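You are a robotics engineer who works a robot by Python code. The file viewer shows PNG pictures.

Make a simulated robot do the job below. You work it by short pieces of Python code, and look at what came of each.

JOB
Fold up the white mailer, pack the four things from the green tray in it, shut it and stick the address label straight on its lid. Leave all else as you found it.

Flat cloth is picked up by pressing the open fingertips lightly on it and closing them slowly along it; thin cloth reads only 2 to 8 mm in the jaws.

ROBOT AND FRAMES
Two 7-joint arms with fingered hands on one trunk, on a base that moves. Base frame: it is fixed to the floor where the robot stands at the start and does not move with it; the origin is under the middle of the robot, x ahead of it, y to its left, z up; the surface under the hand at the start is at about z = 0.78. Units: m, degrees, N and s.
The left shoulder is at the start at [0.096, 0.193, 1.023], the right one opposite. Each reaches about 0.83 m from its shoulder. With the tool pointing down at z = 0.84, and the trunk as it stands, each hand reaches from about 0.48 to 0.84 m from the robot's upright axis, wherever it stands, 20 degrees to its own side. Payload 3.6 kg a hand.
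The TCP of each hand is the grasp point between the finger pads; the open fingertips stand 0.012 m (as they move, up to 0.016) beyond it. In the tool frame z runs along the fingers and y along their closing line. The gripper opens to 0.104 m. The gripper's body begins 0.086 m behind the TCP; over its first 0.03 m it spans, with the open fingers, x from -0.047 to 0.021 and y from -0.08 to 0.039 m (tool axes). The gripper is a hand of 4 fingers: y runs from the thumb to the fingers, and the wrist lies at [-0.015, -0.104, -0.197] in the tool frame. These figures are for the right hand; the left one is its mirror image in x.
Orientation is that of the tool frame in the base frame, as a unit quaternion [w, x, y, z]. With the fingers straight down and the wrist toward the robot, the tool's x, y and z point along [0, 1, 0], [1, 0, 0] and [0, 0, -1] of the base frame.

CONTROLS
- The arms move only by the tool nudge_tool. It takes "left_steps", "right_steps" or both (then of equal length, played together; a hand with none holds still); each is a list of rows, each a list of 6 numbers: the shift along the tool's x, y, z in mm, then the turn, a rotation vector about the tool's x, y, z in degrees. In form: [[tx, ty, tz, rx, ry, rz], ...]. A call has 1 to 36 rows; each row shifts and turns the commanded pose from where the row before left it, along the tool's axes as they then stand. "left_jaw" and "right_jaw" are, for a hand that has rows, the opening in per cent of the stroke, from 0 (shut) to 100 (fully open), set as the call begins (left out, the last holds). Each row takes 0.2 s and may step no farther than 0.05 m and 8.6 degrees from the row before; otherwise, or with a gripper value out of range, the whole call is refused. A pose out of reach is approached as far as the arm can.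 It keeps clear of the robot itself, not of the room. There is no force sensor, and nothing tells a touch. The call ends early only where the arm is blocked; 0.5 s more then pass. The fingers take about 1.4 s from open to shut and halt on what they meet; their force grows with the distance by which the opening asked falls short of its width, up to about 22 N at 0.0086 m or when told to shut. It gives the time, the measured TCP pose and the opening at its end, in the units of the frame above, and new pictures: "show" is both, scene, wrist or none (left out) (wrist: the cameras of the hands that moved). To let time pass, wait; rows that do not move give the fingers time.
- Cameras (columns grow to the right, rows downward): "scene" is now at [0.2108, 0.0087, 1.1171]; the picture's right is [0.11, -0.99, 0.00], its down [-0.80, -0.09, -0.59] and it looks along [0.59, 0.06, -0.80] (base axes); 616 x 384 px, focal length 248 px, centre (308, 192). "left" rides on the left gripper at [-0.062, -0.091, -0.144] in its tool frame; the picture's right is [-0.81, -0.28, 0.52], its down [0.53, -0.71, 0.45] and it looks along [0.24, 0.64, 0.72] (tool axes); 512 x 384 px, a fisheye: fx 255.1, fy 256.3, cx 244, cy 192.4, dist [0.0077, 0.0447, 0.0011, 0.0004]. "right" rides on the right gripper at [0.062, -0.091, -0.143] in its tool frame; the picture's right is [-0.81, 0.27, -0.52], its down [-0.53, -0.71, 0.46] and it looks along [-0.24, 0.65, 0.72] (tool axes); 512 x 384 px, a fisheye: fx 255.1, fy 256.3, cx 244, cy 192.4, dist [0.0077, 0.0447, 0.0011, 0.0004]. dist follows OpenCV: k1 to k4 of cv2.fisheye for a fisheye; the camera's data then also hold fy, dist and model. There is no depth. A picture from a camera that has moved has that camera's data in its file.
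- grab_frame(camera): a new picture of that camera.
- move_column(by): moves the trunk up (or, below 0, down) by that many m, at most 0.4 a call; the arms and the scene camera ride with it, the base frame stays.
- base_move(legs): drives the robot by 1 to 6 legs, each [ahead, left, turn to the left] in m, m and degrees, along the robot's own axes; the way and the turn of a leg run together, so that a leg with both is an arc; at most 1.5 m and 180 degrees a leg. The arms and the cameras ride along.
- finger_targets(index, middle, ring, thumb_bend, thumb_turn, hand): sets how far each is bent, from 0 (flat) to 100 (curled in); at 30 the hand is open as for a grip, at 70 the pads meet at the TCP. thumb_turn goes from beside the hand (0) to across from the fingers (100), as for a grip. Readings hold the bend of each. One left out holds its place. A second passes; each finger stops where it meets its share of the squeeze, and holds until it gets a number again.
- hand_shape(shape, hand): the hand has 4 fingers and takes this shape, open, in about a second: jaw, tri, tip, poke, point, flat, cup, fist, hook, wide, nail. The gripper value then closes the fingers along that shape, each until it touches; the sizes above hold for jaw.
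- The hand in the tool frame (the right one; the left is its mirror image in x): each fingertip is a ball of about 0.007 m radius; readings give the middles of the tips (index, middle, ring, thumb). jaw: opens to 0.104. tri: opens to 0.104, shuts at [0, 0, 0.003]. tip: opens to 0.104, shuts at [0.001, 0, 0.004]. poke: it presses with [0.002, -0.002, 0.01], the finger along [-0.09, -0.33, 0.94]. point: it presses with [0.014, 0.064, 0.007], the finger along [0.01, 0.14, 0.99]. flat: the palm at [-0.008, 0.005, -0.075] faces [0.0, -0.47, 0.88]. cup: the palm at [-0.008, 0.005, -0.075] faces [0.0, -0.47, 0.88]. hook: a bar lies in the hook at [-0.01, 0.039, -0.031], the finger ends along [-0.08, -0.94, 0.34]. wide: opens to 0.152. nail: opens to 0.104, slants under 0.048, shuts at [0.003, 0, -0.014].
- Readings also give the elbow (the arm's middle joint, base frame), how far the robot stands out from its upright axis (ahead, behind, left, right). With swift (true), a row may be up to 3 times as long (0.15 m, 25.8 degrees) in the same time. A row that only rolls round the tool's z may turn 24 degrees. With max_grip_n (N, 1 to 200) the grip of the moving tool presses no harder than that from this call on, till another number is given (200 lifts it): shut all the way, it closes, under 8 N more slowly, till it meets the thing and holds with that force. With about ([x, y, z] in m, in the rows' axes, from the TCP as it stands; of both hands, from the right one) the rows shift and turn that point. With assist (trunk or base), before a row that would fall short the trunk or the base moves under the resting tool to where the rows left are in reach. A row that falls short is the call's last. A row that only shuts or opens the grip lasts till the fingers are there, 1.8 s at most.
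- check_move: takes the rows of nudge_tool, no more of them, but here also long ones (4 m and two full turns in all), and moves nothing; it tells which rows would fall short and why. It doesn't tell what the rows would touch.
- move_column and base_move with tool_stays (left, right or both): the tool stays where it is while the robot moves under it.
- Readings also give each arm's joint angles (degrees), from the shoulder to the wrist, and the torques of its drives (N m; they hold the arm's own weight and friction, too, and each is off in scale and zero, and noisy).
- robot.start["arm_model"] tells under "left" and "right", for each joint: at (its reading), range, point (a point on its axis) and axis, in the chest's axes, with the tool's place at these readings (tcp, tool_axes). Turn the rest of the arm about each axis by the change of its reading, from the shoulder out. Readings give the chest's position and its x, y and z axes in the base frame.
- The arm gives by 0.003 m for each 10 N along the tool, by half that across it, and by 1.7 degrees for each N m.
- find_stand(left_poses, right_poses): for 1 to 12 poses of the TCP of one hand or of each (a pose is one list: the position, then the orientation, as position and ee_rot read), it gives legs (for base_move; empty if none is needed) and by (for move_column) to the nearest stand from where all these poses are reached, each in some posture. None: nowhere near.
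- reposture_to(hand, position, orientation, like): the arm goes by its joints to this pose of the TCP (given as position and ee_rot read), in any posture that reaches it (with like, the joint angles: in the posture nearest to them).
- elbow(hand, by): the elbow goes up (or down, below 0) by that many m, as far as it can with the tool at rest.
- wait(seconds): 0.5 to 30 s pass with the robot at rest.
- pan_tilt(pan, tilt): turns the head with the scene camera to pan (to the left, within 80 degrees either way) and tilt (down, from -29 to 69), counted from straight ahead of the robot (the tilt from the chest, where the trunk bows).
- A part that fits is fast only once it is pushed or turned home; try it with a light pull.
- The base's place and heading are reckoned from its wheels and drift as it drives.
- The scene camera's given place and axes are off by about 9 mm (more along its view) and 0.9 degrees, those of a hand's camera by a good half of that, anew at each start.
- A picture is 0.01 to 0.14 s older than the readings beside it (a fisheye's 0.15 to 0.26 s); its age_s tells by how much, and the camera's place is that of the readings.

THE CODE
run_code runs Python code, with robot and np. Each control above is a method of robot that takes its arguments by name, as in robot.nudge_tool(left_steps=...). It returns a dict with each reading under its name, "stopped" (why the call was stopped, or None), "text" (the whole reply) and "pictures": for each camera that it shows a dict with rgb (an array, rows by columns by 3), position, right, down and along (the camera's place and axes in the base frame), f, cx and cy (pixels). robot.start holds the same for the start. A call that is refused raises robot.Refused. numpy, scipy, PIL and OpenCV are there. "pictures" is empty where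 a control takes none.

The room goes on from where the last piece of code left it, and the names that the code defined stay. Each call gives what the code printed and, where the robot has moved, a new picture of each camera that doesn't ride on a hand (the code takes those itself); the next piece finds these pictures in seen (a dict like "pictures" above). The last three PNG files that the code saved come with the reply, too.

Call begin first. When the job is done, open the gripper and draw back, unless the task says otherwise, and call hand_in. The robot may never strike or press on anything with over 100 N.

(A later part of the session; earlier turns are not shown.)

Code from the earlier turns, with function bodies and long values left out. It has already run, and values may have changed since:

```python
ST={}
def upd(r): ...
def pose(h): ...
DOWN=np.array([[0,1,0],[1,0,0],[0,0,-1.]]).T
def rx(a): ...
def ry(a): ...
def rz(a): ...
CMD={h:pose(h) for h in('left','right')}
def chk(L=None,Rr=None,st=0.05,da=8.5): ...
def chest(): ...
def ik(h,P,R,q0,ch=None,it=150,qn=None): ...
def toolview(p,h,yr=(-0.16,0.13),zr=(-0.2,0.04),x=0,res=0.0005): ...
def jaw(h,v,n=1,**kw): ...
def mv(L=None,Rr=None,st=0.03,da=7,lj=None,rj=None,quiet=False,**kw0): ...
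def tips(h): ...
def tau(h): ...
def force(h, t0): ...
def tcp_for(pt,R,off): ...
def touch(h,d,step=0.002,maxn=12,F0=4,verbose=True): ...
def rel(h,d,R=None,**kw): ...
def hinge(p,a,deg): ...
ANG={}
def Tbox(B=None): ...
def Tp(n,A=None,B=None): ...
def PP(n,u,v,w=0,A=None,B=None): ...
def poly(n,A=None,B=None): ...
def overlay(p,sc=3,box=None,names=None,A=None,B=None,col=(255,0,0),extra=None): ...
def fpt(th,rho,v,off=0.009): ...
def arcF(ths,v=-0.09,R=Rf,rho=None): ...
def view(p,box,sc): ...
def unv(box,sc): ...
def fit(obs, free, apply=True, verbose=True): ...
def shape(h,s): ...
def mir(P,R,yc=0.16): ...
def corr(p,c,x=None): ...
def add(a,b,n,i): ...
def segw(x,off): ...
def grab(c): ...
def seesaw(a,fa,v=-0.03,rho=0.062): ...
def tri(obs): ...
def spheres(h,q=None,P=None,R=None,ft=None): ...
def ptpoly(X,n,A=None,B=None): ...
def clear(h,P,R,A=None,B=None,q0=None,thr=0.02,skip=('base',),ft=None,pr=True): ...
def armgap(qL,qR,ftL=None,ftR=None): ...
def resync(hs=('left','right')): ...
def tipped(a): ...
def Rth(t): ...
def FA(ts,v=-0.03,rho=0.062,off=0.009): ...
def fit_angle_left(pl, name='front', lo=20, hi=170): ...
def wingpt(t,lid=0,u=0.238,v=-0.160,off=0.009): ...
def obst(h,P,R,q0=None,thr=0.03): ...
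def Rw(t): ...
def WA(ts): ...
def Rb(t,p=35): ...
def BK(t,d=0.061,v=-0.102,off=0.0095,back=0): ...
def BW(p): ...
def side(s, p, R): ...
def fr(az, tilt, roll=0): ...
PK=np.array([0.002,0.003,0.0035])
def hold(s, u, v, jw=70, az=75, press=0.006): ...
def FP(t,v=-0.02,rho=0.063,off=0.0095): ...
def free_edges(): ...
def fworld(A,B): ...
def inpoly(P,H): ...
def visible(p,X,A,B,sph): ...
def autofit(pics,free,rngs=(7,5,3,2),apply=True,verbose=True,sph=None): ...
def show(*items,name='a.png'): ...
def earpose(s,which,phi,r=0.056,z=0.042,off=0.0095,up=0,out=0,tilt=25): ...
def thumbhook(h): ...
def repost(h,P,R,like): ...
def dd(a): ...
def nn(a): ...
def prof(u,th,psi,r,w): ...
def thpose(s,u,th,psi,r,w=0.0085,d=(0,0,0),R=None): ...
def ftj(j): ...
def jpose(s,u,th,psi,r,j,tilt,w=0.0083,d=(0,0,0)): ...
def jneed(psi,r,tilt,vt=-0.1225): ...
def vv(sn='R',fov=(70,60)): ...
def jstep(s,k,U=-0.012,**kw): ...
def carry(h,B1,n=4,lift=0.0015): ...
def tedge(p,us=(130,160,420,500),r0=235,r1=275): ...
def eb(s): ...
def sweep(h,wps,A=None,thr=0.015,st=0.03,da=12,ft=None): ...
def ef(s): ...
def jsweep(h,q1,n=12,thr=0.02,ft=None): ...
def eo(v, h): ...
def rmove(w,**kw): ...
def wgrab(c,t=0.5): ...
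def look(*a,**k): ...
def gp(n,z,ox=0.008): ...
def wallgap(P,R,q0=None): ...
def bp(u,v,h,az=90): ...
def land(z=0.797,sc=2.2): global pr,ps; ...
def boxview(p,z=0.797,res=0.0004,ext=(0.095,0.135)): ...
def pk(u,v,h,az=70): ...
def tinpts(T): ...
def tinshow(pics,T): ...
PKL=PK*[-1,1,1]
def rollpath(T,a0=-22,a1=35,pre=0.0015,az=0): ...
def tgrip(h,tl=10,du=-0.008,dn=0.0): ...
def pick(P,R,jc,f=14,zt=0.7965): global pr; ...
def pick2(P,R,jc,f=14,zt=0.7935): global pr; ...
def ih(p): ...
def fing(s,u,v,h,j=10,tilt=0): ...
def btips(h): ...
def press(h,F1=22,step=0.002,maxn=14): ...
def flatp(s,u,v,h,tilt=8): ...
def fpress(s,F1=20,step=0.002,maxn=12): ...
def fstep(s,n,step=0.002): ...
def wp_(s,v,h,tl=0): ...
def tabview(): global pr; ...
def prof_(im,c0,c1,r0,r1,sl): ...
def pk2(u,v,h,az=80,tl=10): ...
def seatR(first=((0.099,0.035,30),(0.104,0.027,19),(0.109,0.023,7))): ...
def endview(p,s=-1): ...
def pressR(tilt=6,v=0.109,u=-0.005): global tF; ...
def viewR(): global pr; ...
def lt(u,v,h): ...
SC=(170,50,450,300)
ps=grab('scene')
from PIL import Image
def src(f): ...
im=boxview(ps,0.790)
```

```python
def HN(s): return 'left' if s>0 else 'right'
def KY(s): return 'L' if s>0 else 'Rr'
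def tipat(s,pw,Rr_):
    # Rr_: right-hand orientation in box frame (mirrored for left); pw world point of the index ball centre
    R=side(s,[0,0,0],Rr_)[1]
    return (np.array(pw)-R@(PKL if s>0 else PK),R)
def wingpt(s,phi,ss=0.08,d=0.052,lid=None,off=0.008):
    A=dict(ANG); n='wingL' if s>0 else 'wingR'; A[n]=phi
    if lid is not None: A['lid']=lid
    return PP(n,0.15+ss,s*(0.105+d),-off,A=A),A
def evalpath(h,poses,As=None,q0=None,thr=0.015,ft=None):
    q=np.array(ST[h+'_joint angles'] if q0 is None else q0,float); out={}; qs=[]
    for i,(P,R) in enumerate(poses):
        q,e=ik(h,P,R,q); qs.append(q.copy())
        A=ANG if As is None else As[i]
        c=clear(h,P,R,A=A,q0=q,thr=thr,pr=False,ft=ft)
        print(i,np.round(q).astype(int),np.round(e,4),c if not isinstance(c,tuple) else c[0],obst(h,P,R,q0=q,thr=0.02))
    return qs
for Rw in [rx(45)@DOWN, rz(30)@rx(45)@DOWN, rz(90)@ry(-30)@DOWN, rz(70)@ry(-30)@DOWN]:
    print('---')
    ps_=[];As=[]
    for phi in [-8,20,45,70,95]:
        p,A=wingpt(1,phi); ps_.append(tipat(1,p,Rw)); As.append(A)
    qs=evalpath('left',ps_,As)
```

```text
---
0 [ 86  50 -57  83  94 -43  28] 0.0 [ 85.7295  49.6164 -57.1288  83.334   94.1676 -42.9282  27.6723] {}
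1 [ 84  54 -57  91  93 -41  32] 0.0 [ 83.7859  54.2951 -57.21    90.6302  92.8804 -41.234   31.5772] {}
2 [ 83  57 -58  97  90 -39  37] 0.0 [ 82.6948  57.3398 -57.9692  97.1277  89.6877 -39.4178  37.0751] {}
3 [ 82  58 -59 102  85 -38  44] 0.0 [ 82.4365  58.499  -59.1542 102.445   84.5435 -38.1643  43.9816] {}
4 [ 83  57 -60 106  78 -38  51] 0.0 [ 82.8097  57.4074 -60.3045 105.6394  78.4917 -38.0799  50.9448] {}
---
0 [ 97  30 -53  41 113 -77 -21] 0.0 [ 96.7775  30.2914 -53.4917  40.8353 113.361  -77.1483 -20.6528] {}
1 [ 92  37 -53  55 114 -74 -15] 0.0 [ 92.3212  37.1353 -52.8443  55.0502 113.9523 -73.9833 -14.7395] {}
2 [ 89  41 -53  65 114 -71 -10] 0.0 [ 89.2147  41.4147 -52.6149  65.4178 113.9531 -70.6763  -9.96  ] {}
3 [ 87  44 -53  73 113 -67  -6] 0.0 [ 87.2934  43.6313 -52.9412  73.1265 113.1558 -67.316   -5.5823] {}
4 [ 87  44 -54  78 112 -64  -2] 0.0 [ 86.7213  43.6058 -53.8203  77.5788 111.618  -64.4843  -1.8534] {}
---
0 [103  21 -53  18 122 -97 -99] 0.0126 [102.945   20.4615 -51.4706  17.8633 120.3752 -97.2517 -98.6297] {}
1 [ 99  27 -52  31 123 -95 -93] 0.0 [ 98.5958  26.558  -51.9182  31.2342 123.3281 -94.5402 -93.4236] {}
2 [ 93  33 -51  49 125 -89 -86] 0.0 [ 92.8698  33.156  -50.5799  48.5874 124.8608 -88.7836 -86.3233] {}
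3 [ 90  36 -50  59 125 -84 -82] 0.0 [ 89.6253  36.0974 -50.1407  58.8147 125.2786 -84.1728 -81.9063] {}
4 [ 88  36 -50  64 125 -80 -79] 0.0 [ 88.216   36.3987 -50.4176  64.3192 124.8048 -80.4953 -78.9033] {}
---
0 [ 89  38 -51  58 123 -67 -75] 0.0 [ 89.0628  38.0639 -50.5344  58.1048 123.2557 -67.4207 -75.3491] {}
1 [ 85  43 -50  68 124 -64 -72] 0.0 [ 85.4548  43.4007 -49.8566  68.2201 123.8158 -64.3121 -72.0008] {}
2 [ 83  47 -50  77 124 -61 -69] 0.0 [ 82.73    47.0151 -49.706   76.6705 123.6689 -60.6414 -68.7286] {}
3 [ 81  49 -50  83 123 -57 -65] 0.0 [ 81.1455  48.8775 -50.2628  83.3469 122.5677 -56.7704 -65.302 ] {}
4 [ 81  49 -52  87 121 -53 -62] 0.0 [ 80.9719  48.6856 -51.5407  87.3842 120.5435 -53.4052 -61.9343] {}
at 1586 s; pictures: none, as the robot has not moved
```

```python
def evalpath(h,poses,As=None,q0=None,thr=0.015,ft=None):
    q=np.array(ST[h+'_joint angles'] if q0 is None else q0,float); out={}; qs=[]
    for i,(P,R) in enumerate(poses):
        q,e=ik(h,P,R,q); qs.append(q.copy())
        A=ANG if As is None else As[i]
        c=clear(h,P,R,A=A,q0=q,thr=thr,pr=False,ft=ft)[1]
        print(i,np.round(q).astype(int),np.round(e,4),{k:(round(v*1000) if abs(v)<0.5 else v) for k,v in c.items()},obst(h,P,R,q0=q,thr=0.02))
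    return qs
for Rw in [rx(45)@DOWN, rz(-15)@rx(50)@DOWN, rz(15)@rx(50)@DOWN]:
    print('---')
    ps_=[];As=[]
    for phi in [-8,20,45,70,95]:
        p,A=wingpt(1,phi); ps_.append(tipat(1,p,Rw)); As.append(A)
    qs=evalpath('left',ps_,As)
print('holder')
for az,tl in [(0,0),(30,0),(50,0),(50,15),(70,10)]:
    Rh=rz(az)@ry(-tl)@DOWN
    A=dict(ANG);A['lid']=10;A['wingL']=95
    qh=evalpath('right',[tipat(-1,BW([-0.012,-0.003,0.008]),Rh)],[A],thr=0.025)
    print('   gap',[armgap(q,qh[0]) for q in (qs[0],qs[-1])])
```

```text
---
0 [ 86  50 -57  83  94 -43  28] 0.0 {('index', 'wingL'): -2, ('middle', 'wingL'): 15, ('thumb', 'wingL'): 5} {}
1 [ 84  54 -57  91  93 -41  32] 0.0 {('index', 'wingL'): -1, ('thumb', 'wingL'): 9} {}
2 [ 83  57 -58  97  90 -39  37] 0.0 {('index', 'wingL'): -1} {}
3 [ 82  58 -59 102  85 -38  44] 0.0 {('index', 'wingL'): 0} {}
4 [ 83  57 -60 106  78 -38  51] 0.0 {('index', 'wingL'): 1} {}
---
0 [ 82  55 -60  95  70 -32  64] 0.0 {('index', 'wingL'): -2, ('thumb', 'wingL'): 9} {}
1 [ 80  59 -59 102  66 -32  68] 0.0 {('index', 'wingL'): -2, ('thumb', 'wingL'): 10} {}
2 [ 78  61 -58 108  61 -32  75] 0.0 {('index', 'wingL'): -1} {}
3 [ 76  61 -57 112  54 -34  82] 0.0 {('index', 'wingL'): 0} {}
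4 [ 75  59 -57 115  48 -37  87] 0.0 {('index', 'wingL'): 0} {}
---
0 [ 88  41 -53  62 114 -59  -2] 0.0 {('index', 'wingL'): -2, ('thumb', 'wingL'): 9} {}
1 [ 85  46 -53  72 114 -57   1] 0.0 {('index', 'wingL'): -1} {}
2 [ 83  50 -53  80 114 -54   5] 0.0 {('index', 'wingL'): 0} {}
3 [ 82  52 -54  86 112 -50  10] 0.0 {('index', 'wingL'): 1} {}
4 [ 82  52 -56  90 109 -47  14] 0.0 {('index', 'wingL'): 1} {}
holder
0 [ 69  19 -64 105  10 -92  69] 0.0 {('thumb0', 'front'): 22} {'index-table': 1}
   gap [(167, 'index', 'palm'), (105, 'index', 'palm')]
0 [ 69  27 -61 106  26 -72  39] 0.0 {} {'index-table': 1}
   gap [(161, 'index', 'palm'), (101, 'index', 'palm')]
0 [ 71  29 -60 102  42 -63  14] 0.0 {} {'index-table': 1}
   gap [(158, 'index', 'palm'), (97, 'index', 'palm')]
0 [ 62  36 -57 107  35 -45  15] 0.0 {('cuff', 'front'): 21, ('cuff', 'fearR'): 25, ('cuff', 'sideR'): 25, ('cuff', 'topR'): 21, ('cuff', 'inR'): 21, ('palm', 'front'): 24, ('thumb0', 'front'): 21} {'index-table': 2}
   gap [(179, 'index', 'palm'), (114, 'index', 'palm')]
0 [ 70  34 -59  97  66 -49 -20] 0.0 {} {'index-table': 2}
   gap [(167, 'index', 'palm'), (107, 'index', 'palm')]
at 1586 s; pictures: none, as the robot has not moved
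```

```python
Rh=rz(55)@ry(-10)@DOWN
Rw=rz(15)@rx(50)@DOWN
HP=[-0.010,-0.003]
w=[tipat(-1,BW([-0.02,-0.02,0.16]),Rh),tipat(-1,BW(HP+[0.10]),Rh),tipat(-1,BW(HP+[0.03]),Rh)]
sweep('right',w)
p0,A0=wingpt(1,-10)
Rb=Tbox()[:3,:3]
wl=[tipat(1,p0+Rb@[-0.06,0.09,0.06],Rw),tipat(1,p0+Rb@[0.01,0.05,0.01],Rw)]
sweep('left',wl)
print(chk(L=wl)); print(chk(Rr=w))
```

```text
sweep {} {} (294, 'middle', 'palm') [ 68.  34. -56. 106.  46. -53.   7.]
sweep {} {} (365, 'upper', 'cam') [ 94.  40. -55.  49. 119. -67. -11.]
every row is in reach
left fingertips at the last pose, as now bent (base frame): [[0.602, 0.241, 0.945], [0.613, 0.286, 0.968], [0.615, 0.302, 0.961], [0.609, 0.272, 0.976]]
{'stopped': None, 'text': 'every row is in reach\nleft fingertips at the last pose, as now bent (base frame): [[0.602, 0.241, 0.945], [0.613, 0.286, 0.968], [0.615, 0.302, 0.961], [0.609, 0.272, 0.976]]', 'every row is in reach': '', 'left fingertips at the last pose, as now bent (base frame)': [[0.602, 0.241, 0.945], [0.613, 0.286, 0.968], [0.615, 0.302, 0.961], [0.609, 0.272, 0.976]], 'pictures': {}}
every row is in reach
right fingertips at the last pose, as now bent (base frame): [[0.47, 0.044, 0.811], [0.468, 0.025, 0.855], [0.478, 0.011, 0.863], [0.456, 0.042, 0.853]]
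{'stopped': None, 'text': 'every row is in reach\nright fingertips at the last pose, as now bent (base frame): [[0.47, 0.044, 0.811], [0.468, 0.025, 0.855], [0.478, 0.011, 0.863], [0.456, 0.042, 0.853]]', 'every row is in reach': '', 'right fingertips at the last pose, as now bent (base frame)': [[0.47, 0.044, 0.811], [0.468, 0.025, 0.855], [0.478, 0.011, 0.863], [0.456, 0.042, 0.853]], 'pictures': {}}
at 1586 s; pictures: scene
```

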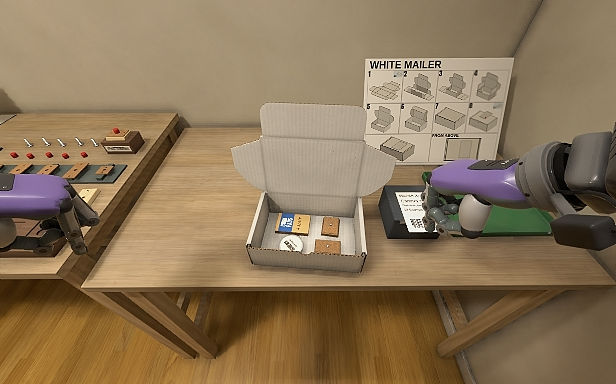

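```python
rmove(w)
mv(L=wl)
pr=wgrab('right'); pl=grab('left'); ps=grab('scene')
print(btips('right'),btips('left'))
show(overlay(ps,sc=2,box=SC),overlay(pr,sc=1.5),overlay(pl,sc=1.5))
```

```text
right P [0.4685 0.0372 0.8129] err mm [ 0.5 -1.3 -1.5] rot [-0. -0.  0.] w 0.0 q [67.5, 34.4, -56.6, 106.1, 45.9, -52.4, 6.7]
right extent y -0.374
left P [0.6001 0.2466 0.9446] err mm [-2.3  1.9 -0.5] rot [0.1 0.2 0.1] w 0.0 q [93.8, 40.7, -55.5, 50.1, 119.9, -66.3, -10.2]
[[-0.0115 -0.0047  0.029 ]
 [-0.0091 -0.0221  0.0777]
 [ 0.0011 -0.035   0.0856]
 [-0.0204 -0.0116  0.072 ]] [[0.1049 0.2077 0.1628]
 [0.1114 0.2522 0.1861]
 [0.1134 0.269  0.1797]
 [0.1088 0.2385 0.1943]]
at 1594 s; pictures: scene
```

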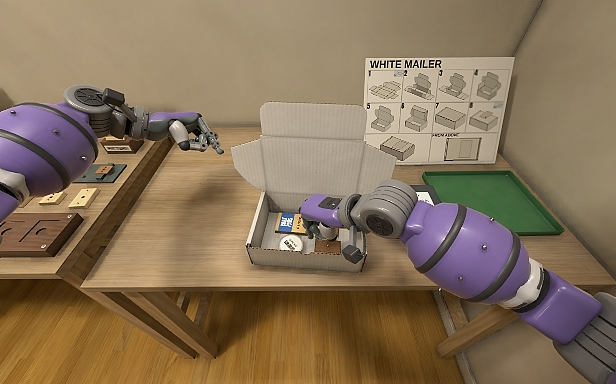

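```python
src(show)
import os
print(os.getcwd(), [ (f,os.path.getmtime(f)) for f in os.listdir('.') if f.endswith('.png')][-5:])
a=overlay(pr,sc=1.5); b=overlay(pl,sc=1.5)
print(a.shape,b.shape)
Image.fromarray(np.hstack([a,b])).save('b.png')
```

```text
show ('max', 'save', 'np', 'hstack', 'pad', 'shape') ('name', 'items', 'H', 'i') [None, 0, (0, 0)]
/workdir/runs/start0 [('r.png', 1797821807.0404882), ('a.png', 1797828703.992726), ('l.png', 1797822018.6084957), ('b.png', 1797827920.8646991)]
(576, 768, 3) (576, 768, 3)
at 1594 s; pictures: b.png
```

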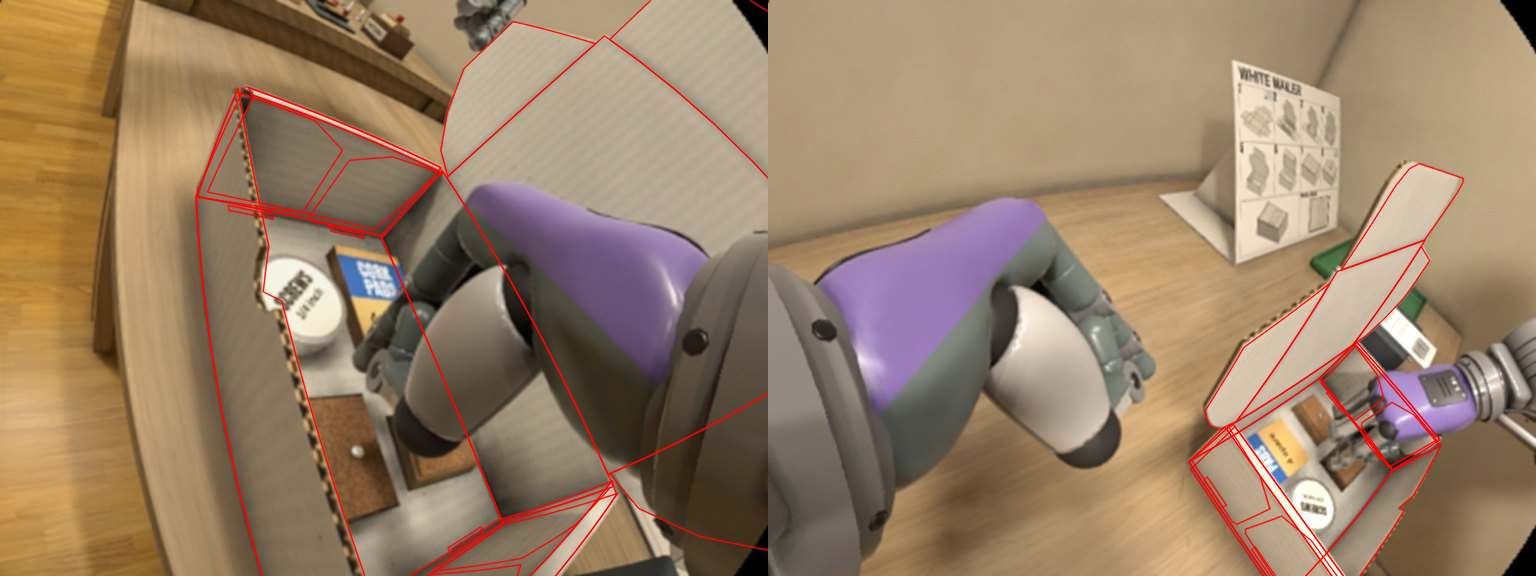

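```python
mv(Rr=[tipat(-1,BW(HP+[0.014]),Rh)],st=0.008,quiet=True)
print(btips('right')[0])
press('right',F1=8,step=0.002,maxn=8)
print(ST['right_bend'])
pl=wgrab('left')
Image.fromarray(overlay(pl,sc=3,box=(380,220,512,384),names=['base'])).save('b.png')
```

```text
[-0.011  -0.0053  0.0139]
dz -0.9 F [-0.4 -0.2  0.4] idx [-0.0053  0.0087] mid [-0.0227  0.0574]
dz 0.6 F [-0.1 -0.4  2.5] idx [-0.0048  0.0083] mid [-0.0215  0.0569]
dz 2.6 F [0.1 1.6 4.9] idx [-0.0045  0.0083] mid [-0.0212  0.0569]
dz 4.8 F [-0.1  1.5  8.2] idx [-0.0045  0.0095] mid [-0.0214  0.057 ]
[71.0, 93.0, 95.0, 100.0, 100.0]
at 1597 s; pictures: scene, b.png
```

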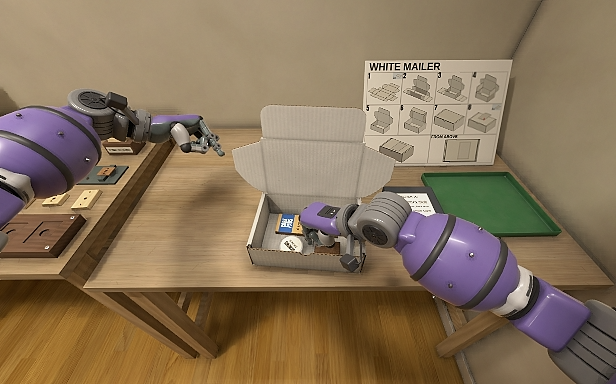

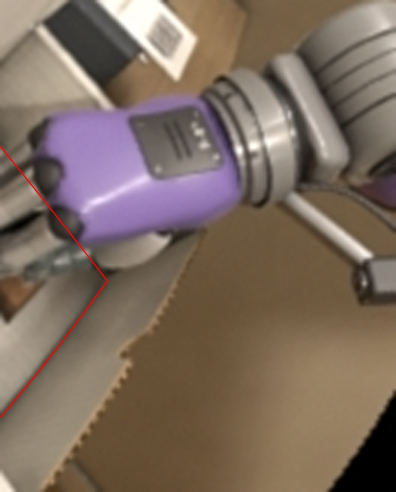

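```python
w1=[tipat(1,wingpt(1,ph)[0],Rw) for ph in [-12]]
mv(L=w1,st=0.012,quiet=True)
print(btips('left')[0])
w2=[tipat(1,wingpt(1,ph)[0],Rw) for ph in range(-4,53,8)]
mv(L=w2,st=0.008)
pl=wgrab('left'); pr=grab('right'); ps=grab('scene')
A=dict(ANG);A['wingL']=50
show(overlay(ps,sc=2.3,box=SC,A=A),overlay(pr,sc=1.5,A=A),name='c.png')
```

```text
[0.1001 0.1564 0.1529]
left P [0.5358 0.1908 0.9414] err mm [0.9 2.3 0.9] rot [0.1 0.  0.1] w 0.0 q [84.3, 51.4, -57.5, 81.2, 115.8, -50.8, 5.1]
at 1602 s; pictures: scene, c.png
```

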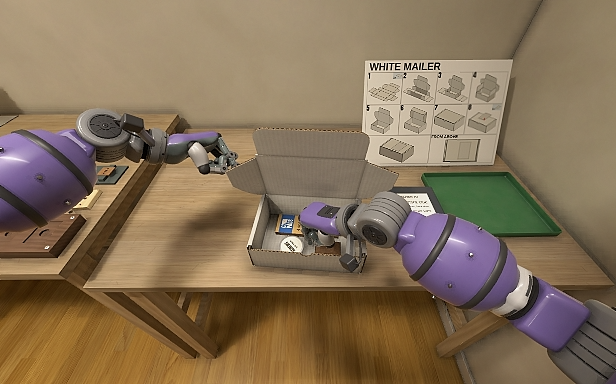

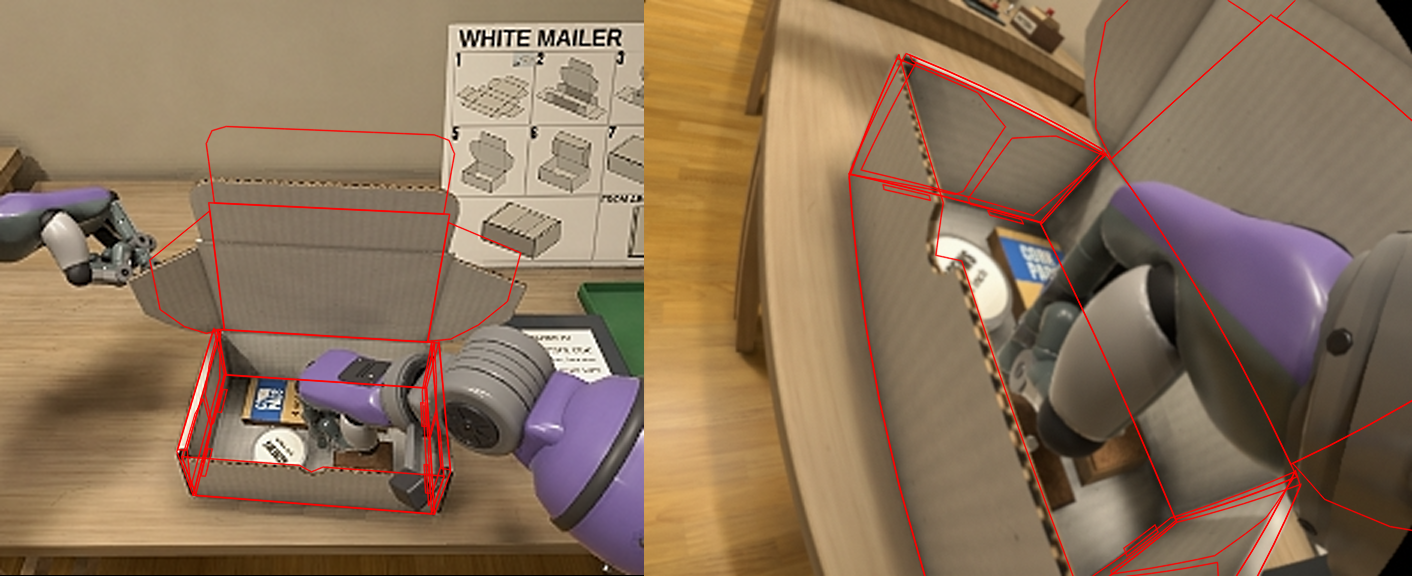

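```python
ANG0=dict(ANG)
ANG['lid']=16;ANG['wingL']=18
look(['lid','wingL','wingR','tuck'],'left')
print(btips('left'))
show(overlay(ps,sc=2.3,box=SC),overlay(pl,sc=1.5),name='c.png')
```

```text
{'lid': 13.7, 'wingL': 21.1, 'wingR': 5.6, 'tuck': -1.4} n 321 med 0.89 inl 0.56 {'lid': 0, 'wingL': 48, 'wingR': 19, 'tuck': 73}
[[0.0407 0.1462 0.1614]
 [0.0507 0.1901 0.1825]
 [0.0527 0.2069 0.1761]
 [0.0481 0.1763 0.1908]]
at 1603 s; pictures: scene, a.png, c.png
```

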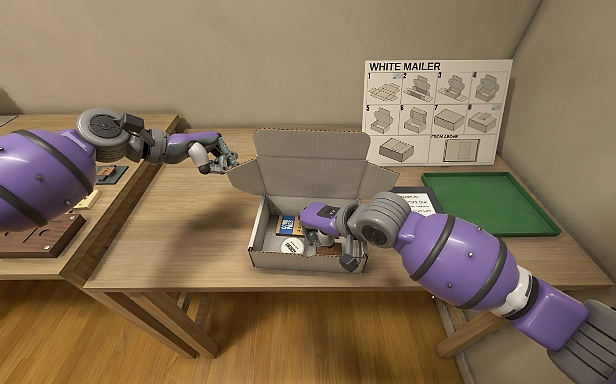

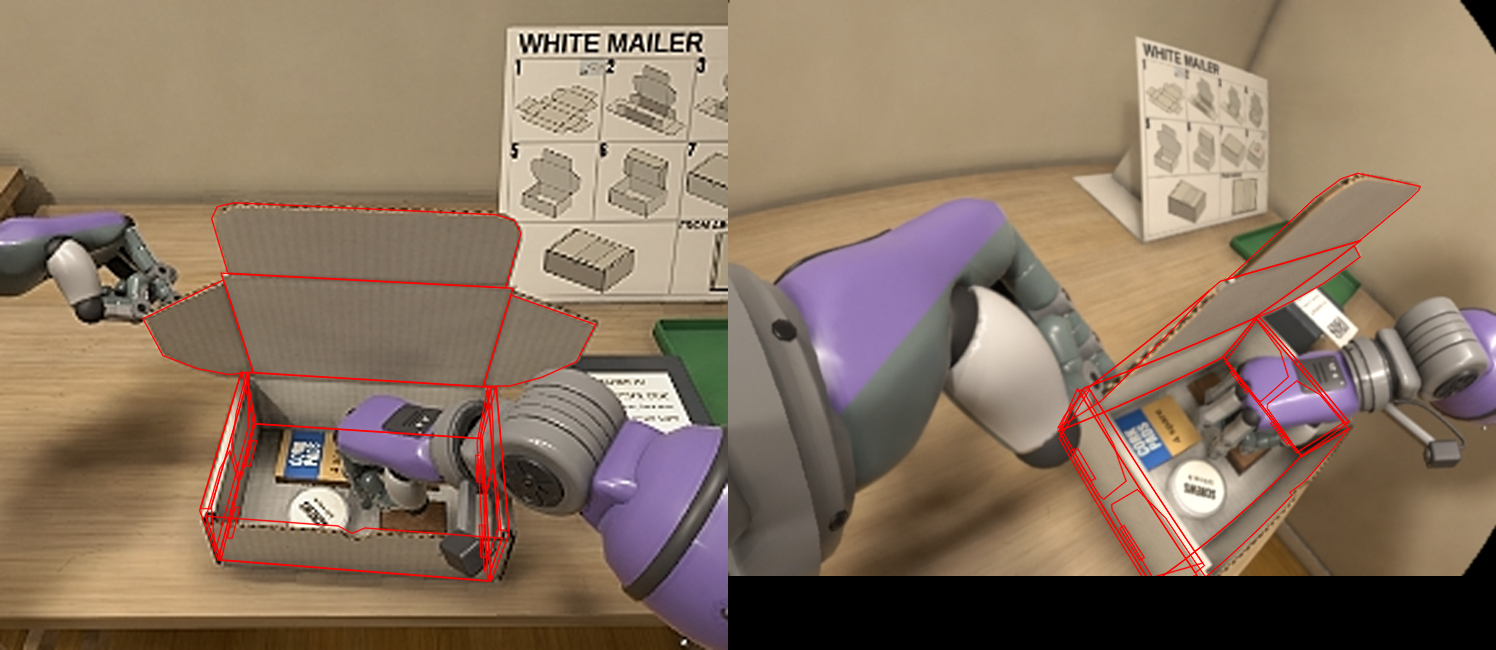

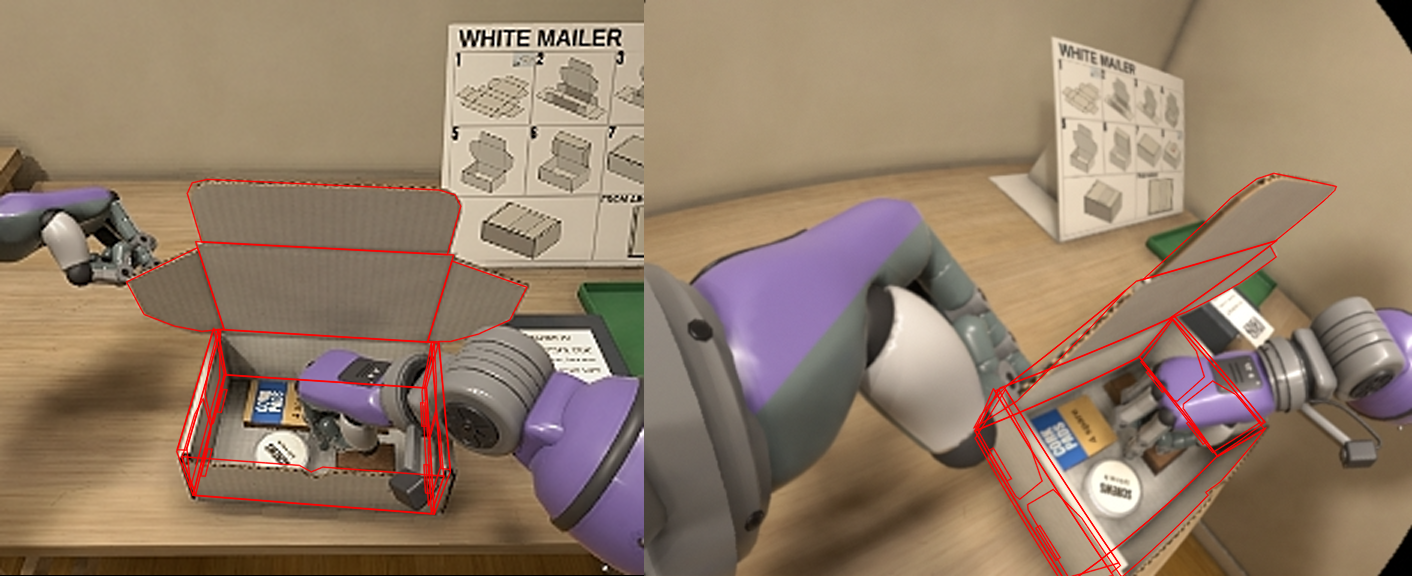

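```python
ANG.update(ANG0)
mv(L=[tipat(1,wingpt(1,-12,ss=0.08,d=0.055,lid=-5)[0],Rw)],st=0.01,quiet=True)
ANG['lid']=-4.5;ANG['wingL']=4
look(['x','y','yaw','lid','wingL','wingR','tuck'],'left')
```

```text
{'x': 0.4744, 'y': 0.0426, 'yaw': -3.7, 'lid': -7.3, 'wingL': 15.5, 'wingR': 13.3, 'tuck': 24.2} n 273 med 0.56 inl 0.74 {'lid': 0, 'wingL': 30, 'wingR': 22, 'tuck': 45}
at 1605 s; pictures: scene, a.png
```

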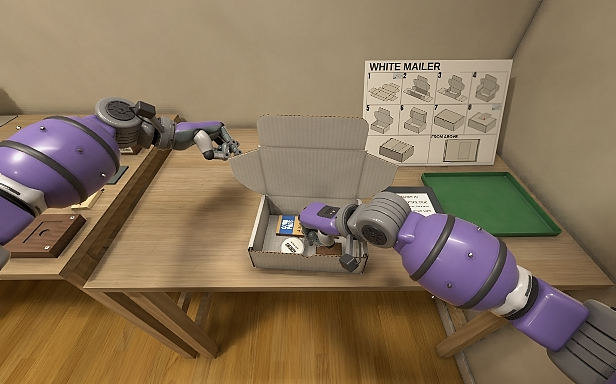

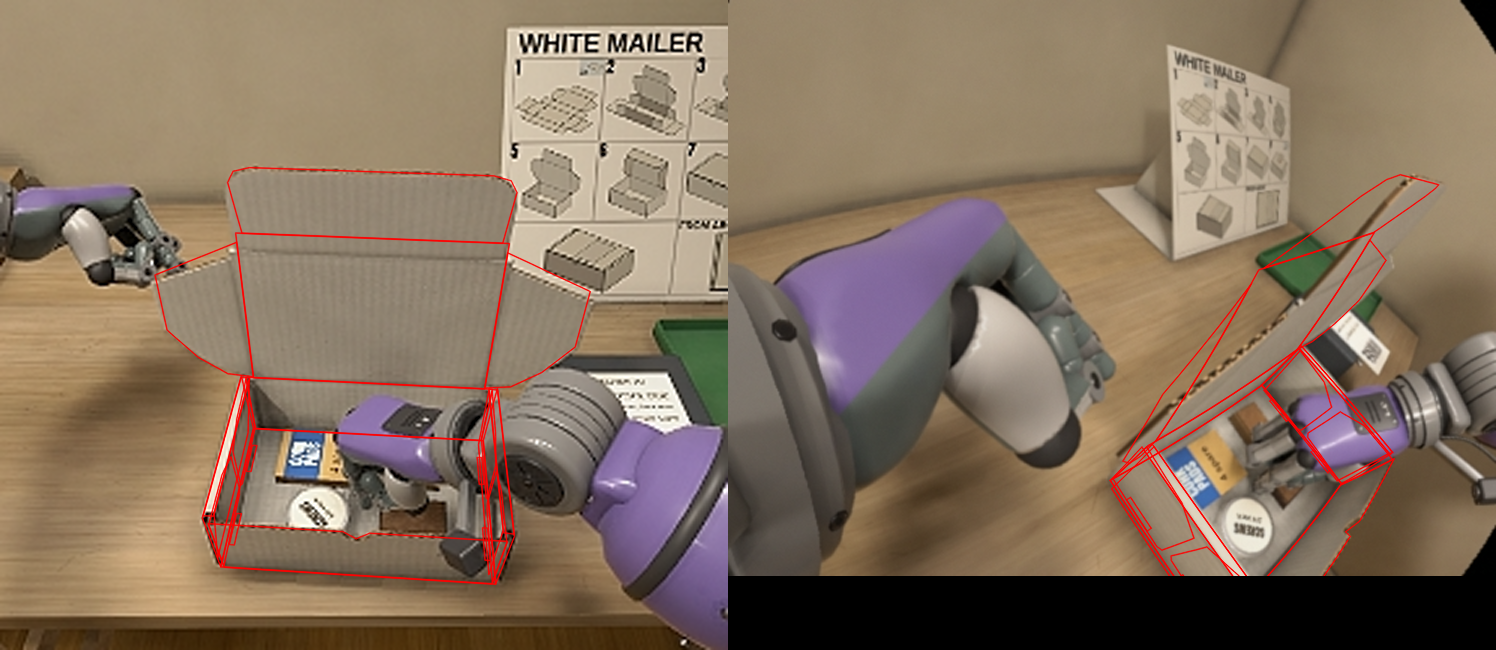

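```python
ANG.update(dict(lid=3,wingL=4,wingR=6,tuck=3))
look(['x','y','yaw','lid','wingL','wingR','tuck'],'left')
print(btips('right'), pose('right')[0], CMD['right'][0], ST['right_bend'])
print(ST['chest position'], ST['robot x, y, heading'])
```

```text
{'x': 0.4745, 'y': 0.0429, 'yaw': -3.7, 'lid': 1.6, 'wingL': 4.2, 'wingR': 5.7, 'tuck': 1.6} n 322 med 0.49 inl 0.79 {'lid': 0, 'wingL': 59, 'wingR': 29, 'tuck': 56}
[[-0.0084 -0.0057  0.0101]
 [-0.0042 -0.0183  0.0565]
 [ 0.0058 -0.0314  0.0643]
 [-0.0153 -0.0076  0.0509]] [0.47   0.0403 0.7927] [0.468  0.0385 0.7884] [73.0, 93.0, 95.0, 100.0, 100.0]
[0.0117, 0.0471, 1.1765] [-0.0422, 0.0488, 0.2]
at 1605 s; pictures: scene, a.png
```

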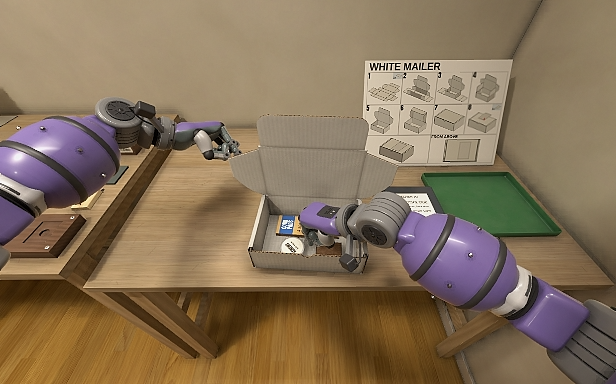

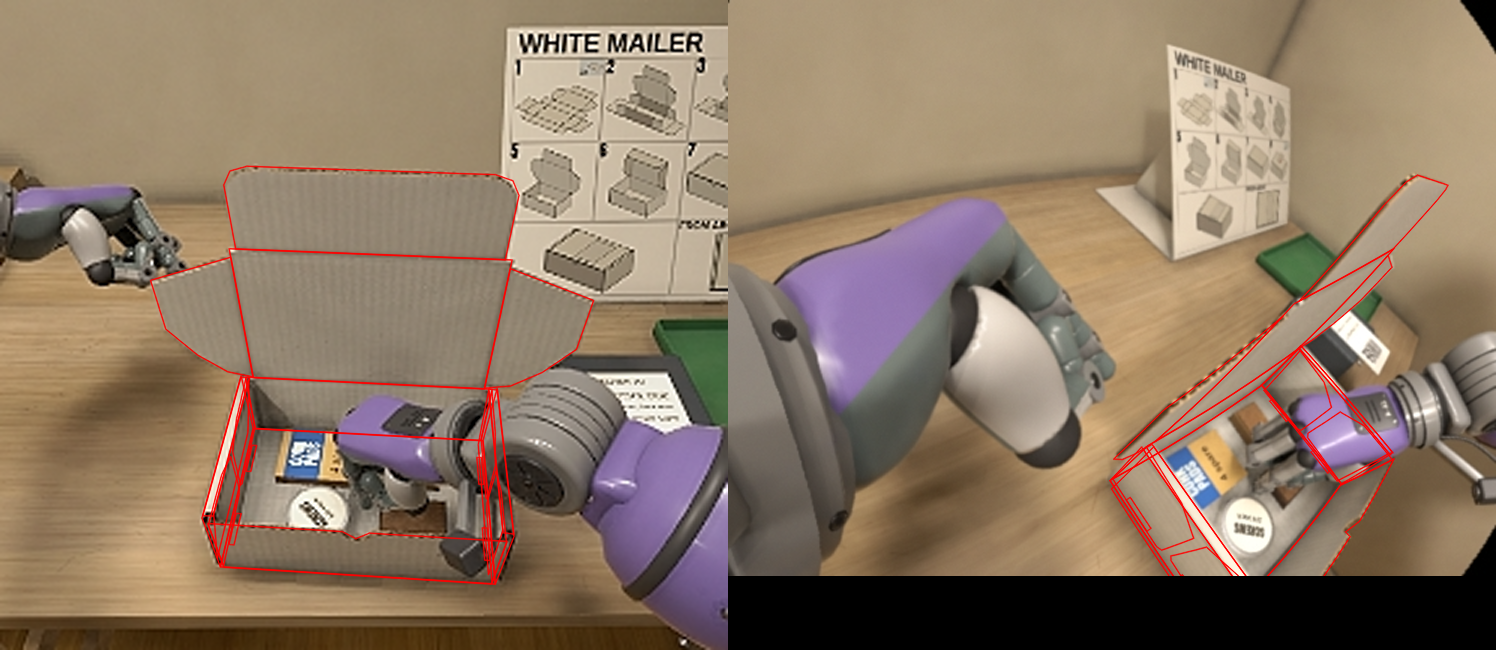

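```python
def lidp(ph): return np.interp(ph,[4,20,55,95],[ANG['lid'],ANG['lid']+7,ANG['lid']+7,ANG['lid']])
SS,DD=0.060,0.056
mv(L=[tipat(1,wingpt(1,-6,ss=SS,d=DD)[0],Rw)],st=0.01,quiet=True)
phs=list(range(4,61,8))
w2=[tipat(1,wingpt(1,ph,ss=SS,d=DD,lid=lidp(ph))[0],Rw) for ph in phs]
evalpath('left',w2[::3],[wingpt(1,ph,lid=lidp(ph))[1] for ph in phs[::3]])
mv(L=w2,st=0.008)
ANG1=dict(ANG)
ANG['lid']=lidp(60);ANG['wingL']=60
look(['x','y','yaw','lid','wingL'],'left')
```

```text
0 [ 83  47 -55  71 116 -54  -2] 0.0 {('index', 'wingL'): -2} {}
1 [ 79  52 -55  81 116 -50   1] 0.0 {('index', 'wingL'): -1} {}
2 [ 77  55 -56  88 115 -46   4] 0.0 {('index', 'wingL'): 0} {}
left P [0.5031 0.1879 0.9091] err mm [ 0.5  2.  -0.7] rot [0.1 0.1 0.2] w 0.0 q [77.0, 55.7, -56.8, 89.5, 114.5, -44.2, 5.7]
{'x': 0.4698, 'y': 0.0387, 'yaw': -0.9, 'lid': 8.2, 'wingL': 48.2} n 327 med 0.5 inl 0.76 {'lid': 0, 'wingL': 57}
at 1609 s; pictures: scene, a.png
```

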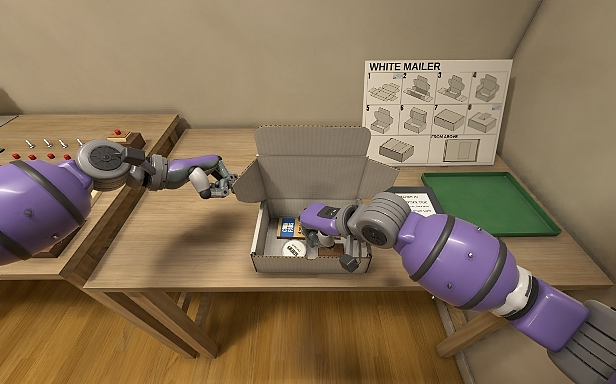

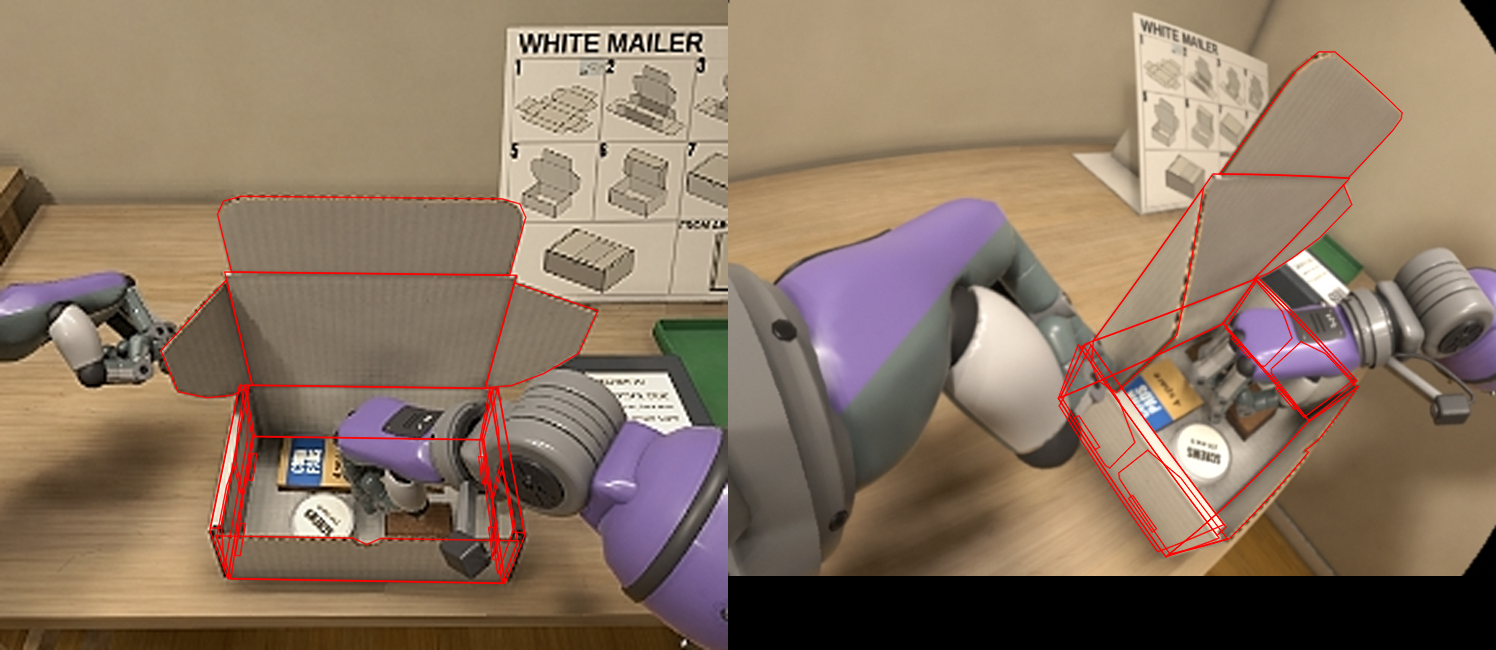

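```python
print(btips('right'), pose('right')[0], CMD['right'][0], ST['right_bend'], ST['right_fingertips'])
print(btips('left'))
print(tau('right'))
```

```text
[[-0.01   -0.0045  0.0087]
 [-0.0022 -0.0153  0.0548]
 [ 0.0072 -0.0289  0.0626]
 [-0.0128 -0.0041  0.0492]] [0.4681 0.0388 0.791 ] [0.468  0.0385 0.7884] [75.0, 93.0, 95.0, 100.0, 100.0] [[0.0036, -0.0088, -0.0008], [-0.0092, -0.0041, -0.0468], [-0.025, -0.0074, -0.0553], [0.0061, -0.003, -0.0409]]
[[0.0278 0.1463 0.1288]
 [0.0398 0.1903 0.151 ]
 [0.0426 0.207  0.1446]
 [0.0365 0.1767 0.1593]]
[10.79  3.57  4.44  2.68 -0.37  0.1  -0.11]
at 1609 s; pictures: none, as the robot has not moved
```

```python
L0=ANG1['lid']
def lidp(ph): return np.interp(ph,[4,20,55,95],[L0,L0+7,L0+7,L0])
phs=list(range(56,93,6))
w2=[tipat(1,wingpt(1,ph,ss=SS+0.002,d=0.054,lid=lidp(ph))[0],Rw) for ph in phs]
mv(L=w2,st=0.008)
ANG['lid']=lidp(92);ANG['wingL']=88
look(['x','y','yaw','lid','wingL'],'left')
print(btips('right')[0],btips('left')[0],ST['right_bend'])
```

```text
left P [0.4881 0.154  0.9154] err mm [ 2.2 -0.2 -0.8] rot [ 0.1 -0.1 -0.2] w 0.0 q [79.5, 57.5, -62.5, 98.9, 106.5, -36.1, 18.7]
{'x': 0.4687, 'y': 0.0378, 'yaw': -0.2, 'lid': 2.9, 'wingL': 90.8} n 326 med 0.49 inl 0.78 {'lid': 0, 'wingL': 58}
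[-0.0107 -0.0039  0.0087] [0.0152 0.1138 0.1351] [75.0, 93.0, 95.0, 100.0, 100.0]
at 1612 s; pictures: scene, a.png
```

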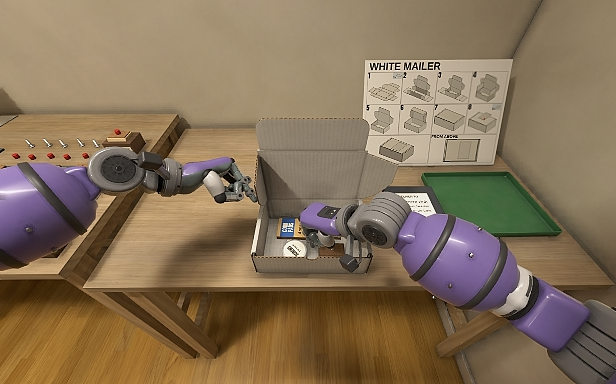

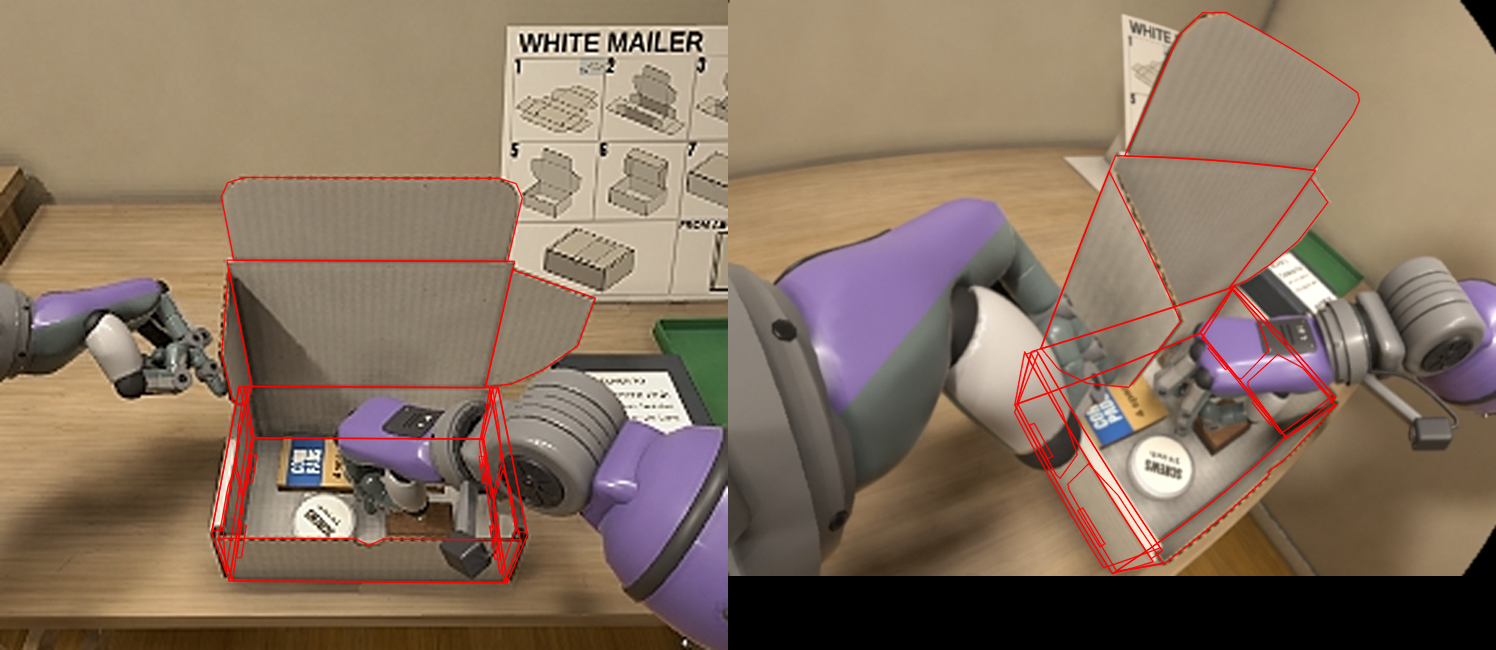

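```python
mv(L=[tipat(1,wingpt(1,97,ss=SS+0.002,d=0.054,lid=2)[0],Rw)],st=0.004,quiet=True)
upd(robot.wait(seconds=0.5))
w3=[tipat(1,wingpt(1,ph,ss=SS+0.002,d=0.054,lid=2)[0],Rw) for ph in (85,70,55)]
w3.append((w3[-1][0]+np.array([-0.01,0.04,0.02]),w3[-1][1]))
mv(L=w3,st=0.012)
ANG['lid']=2;ANG['wingL']=67
look(['x','y','yaw','lid','wingL'],'left',rngs=(10,7,5,3,2))
```

```text
left P [0.4892 0.2247 0.9353] err mm [ 0.9 -0.1 -1.7] rot [ 0.  -0.1 -0. ] w 0.0 q [76.0, 63.7, -54.7, 94.8, 117.5, -43.5, 7.4]
{'x': 0.4687, 'y': 0.038, 'yaw': -0.2, 'lid': 1.1, 'wingL': 65.4} n 343 med 0.49 inl 0.76 {'lid': 0, 'wingL': 66}
at 1616 s; pictures: scene, a.png
```

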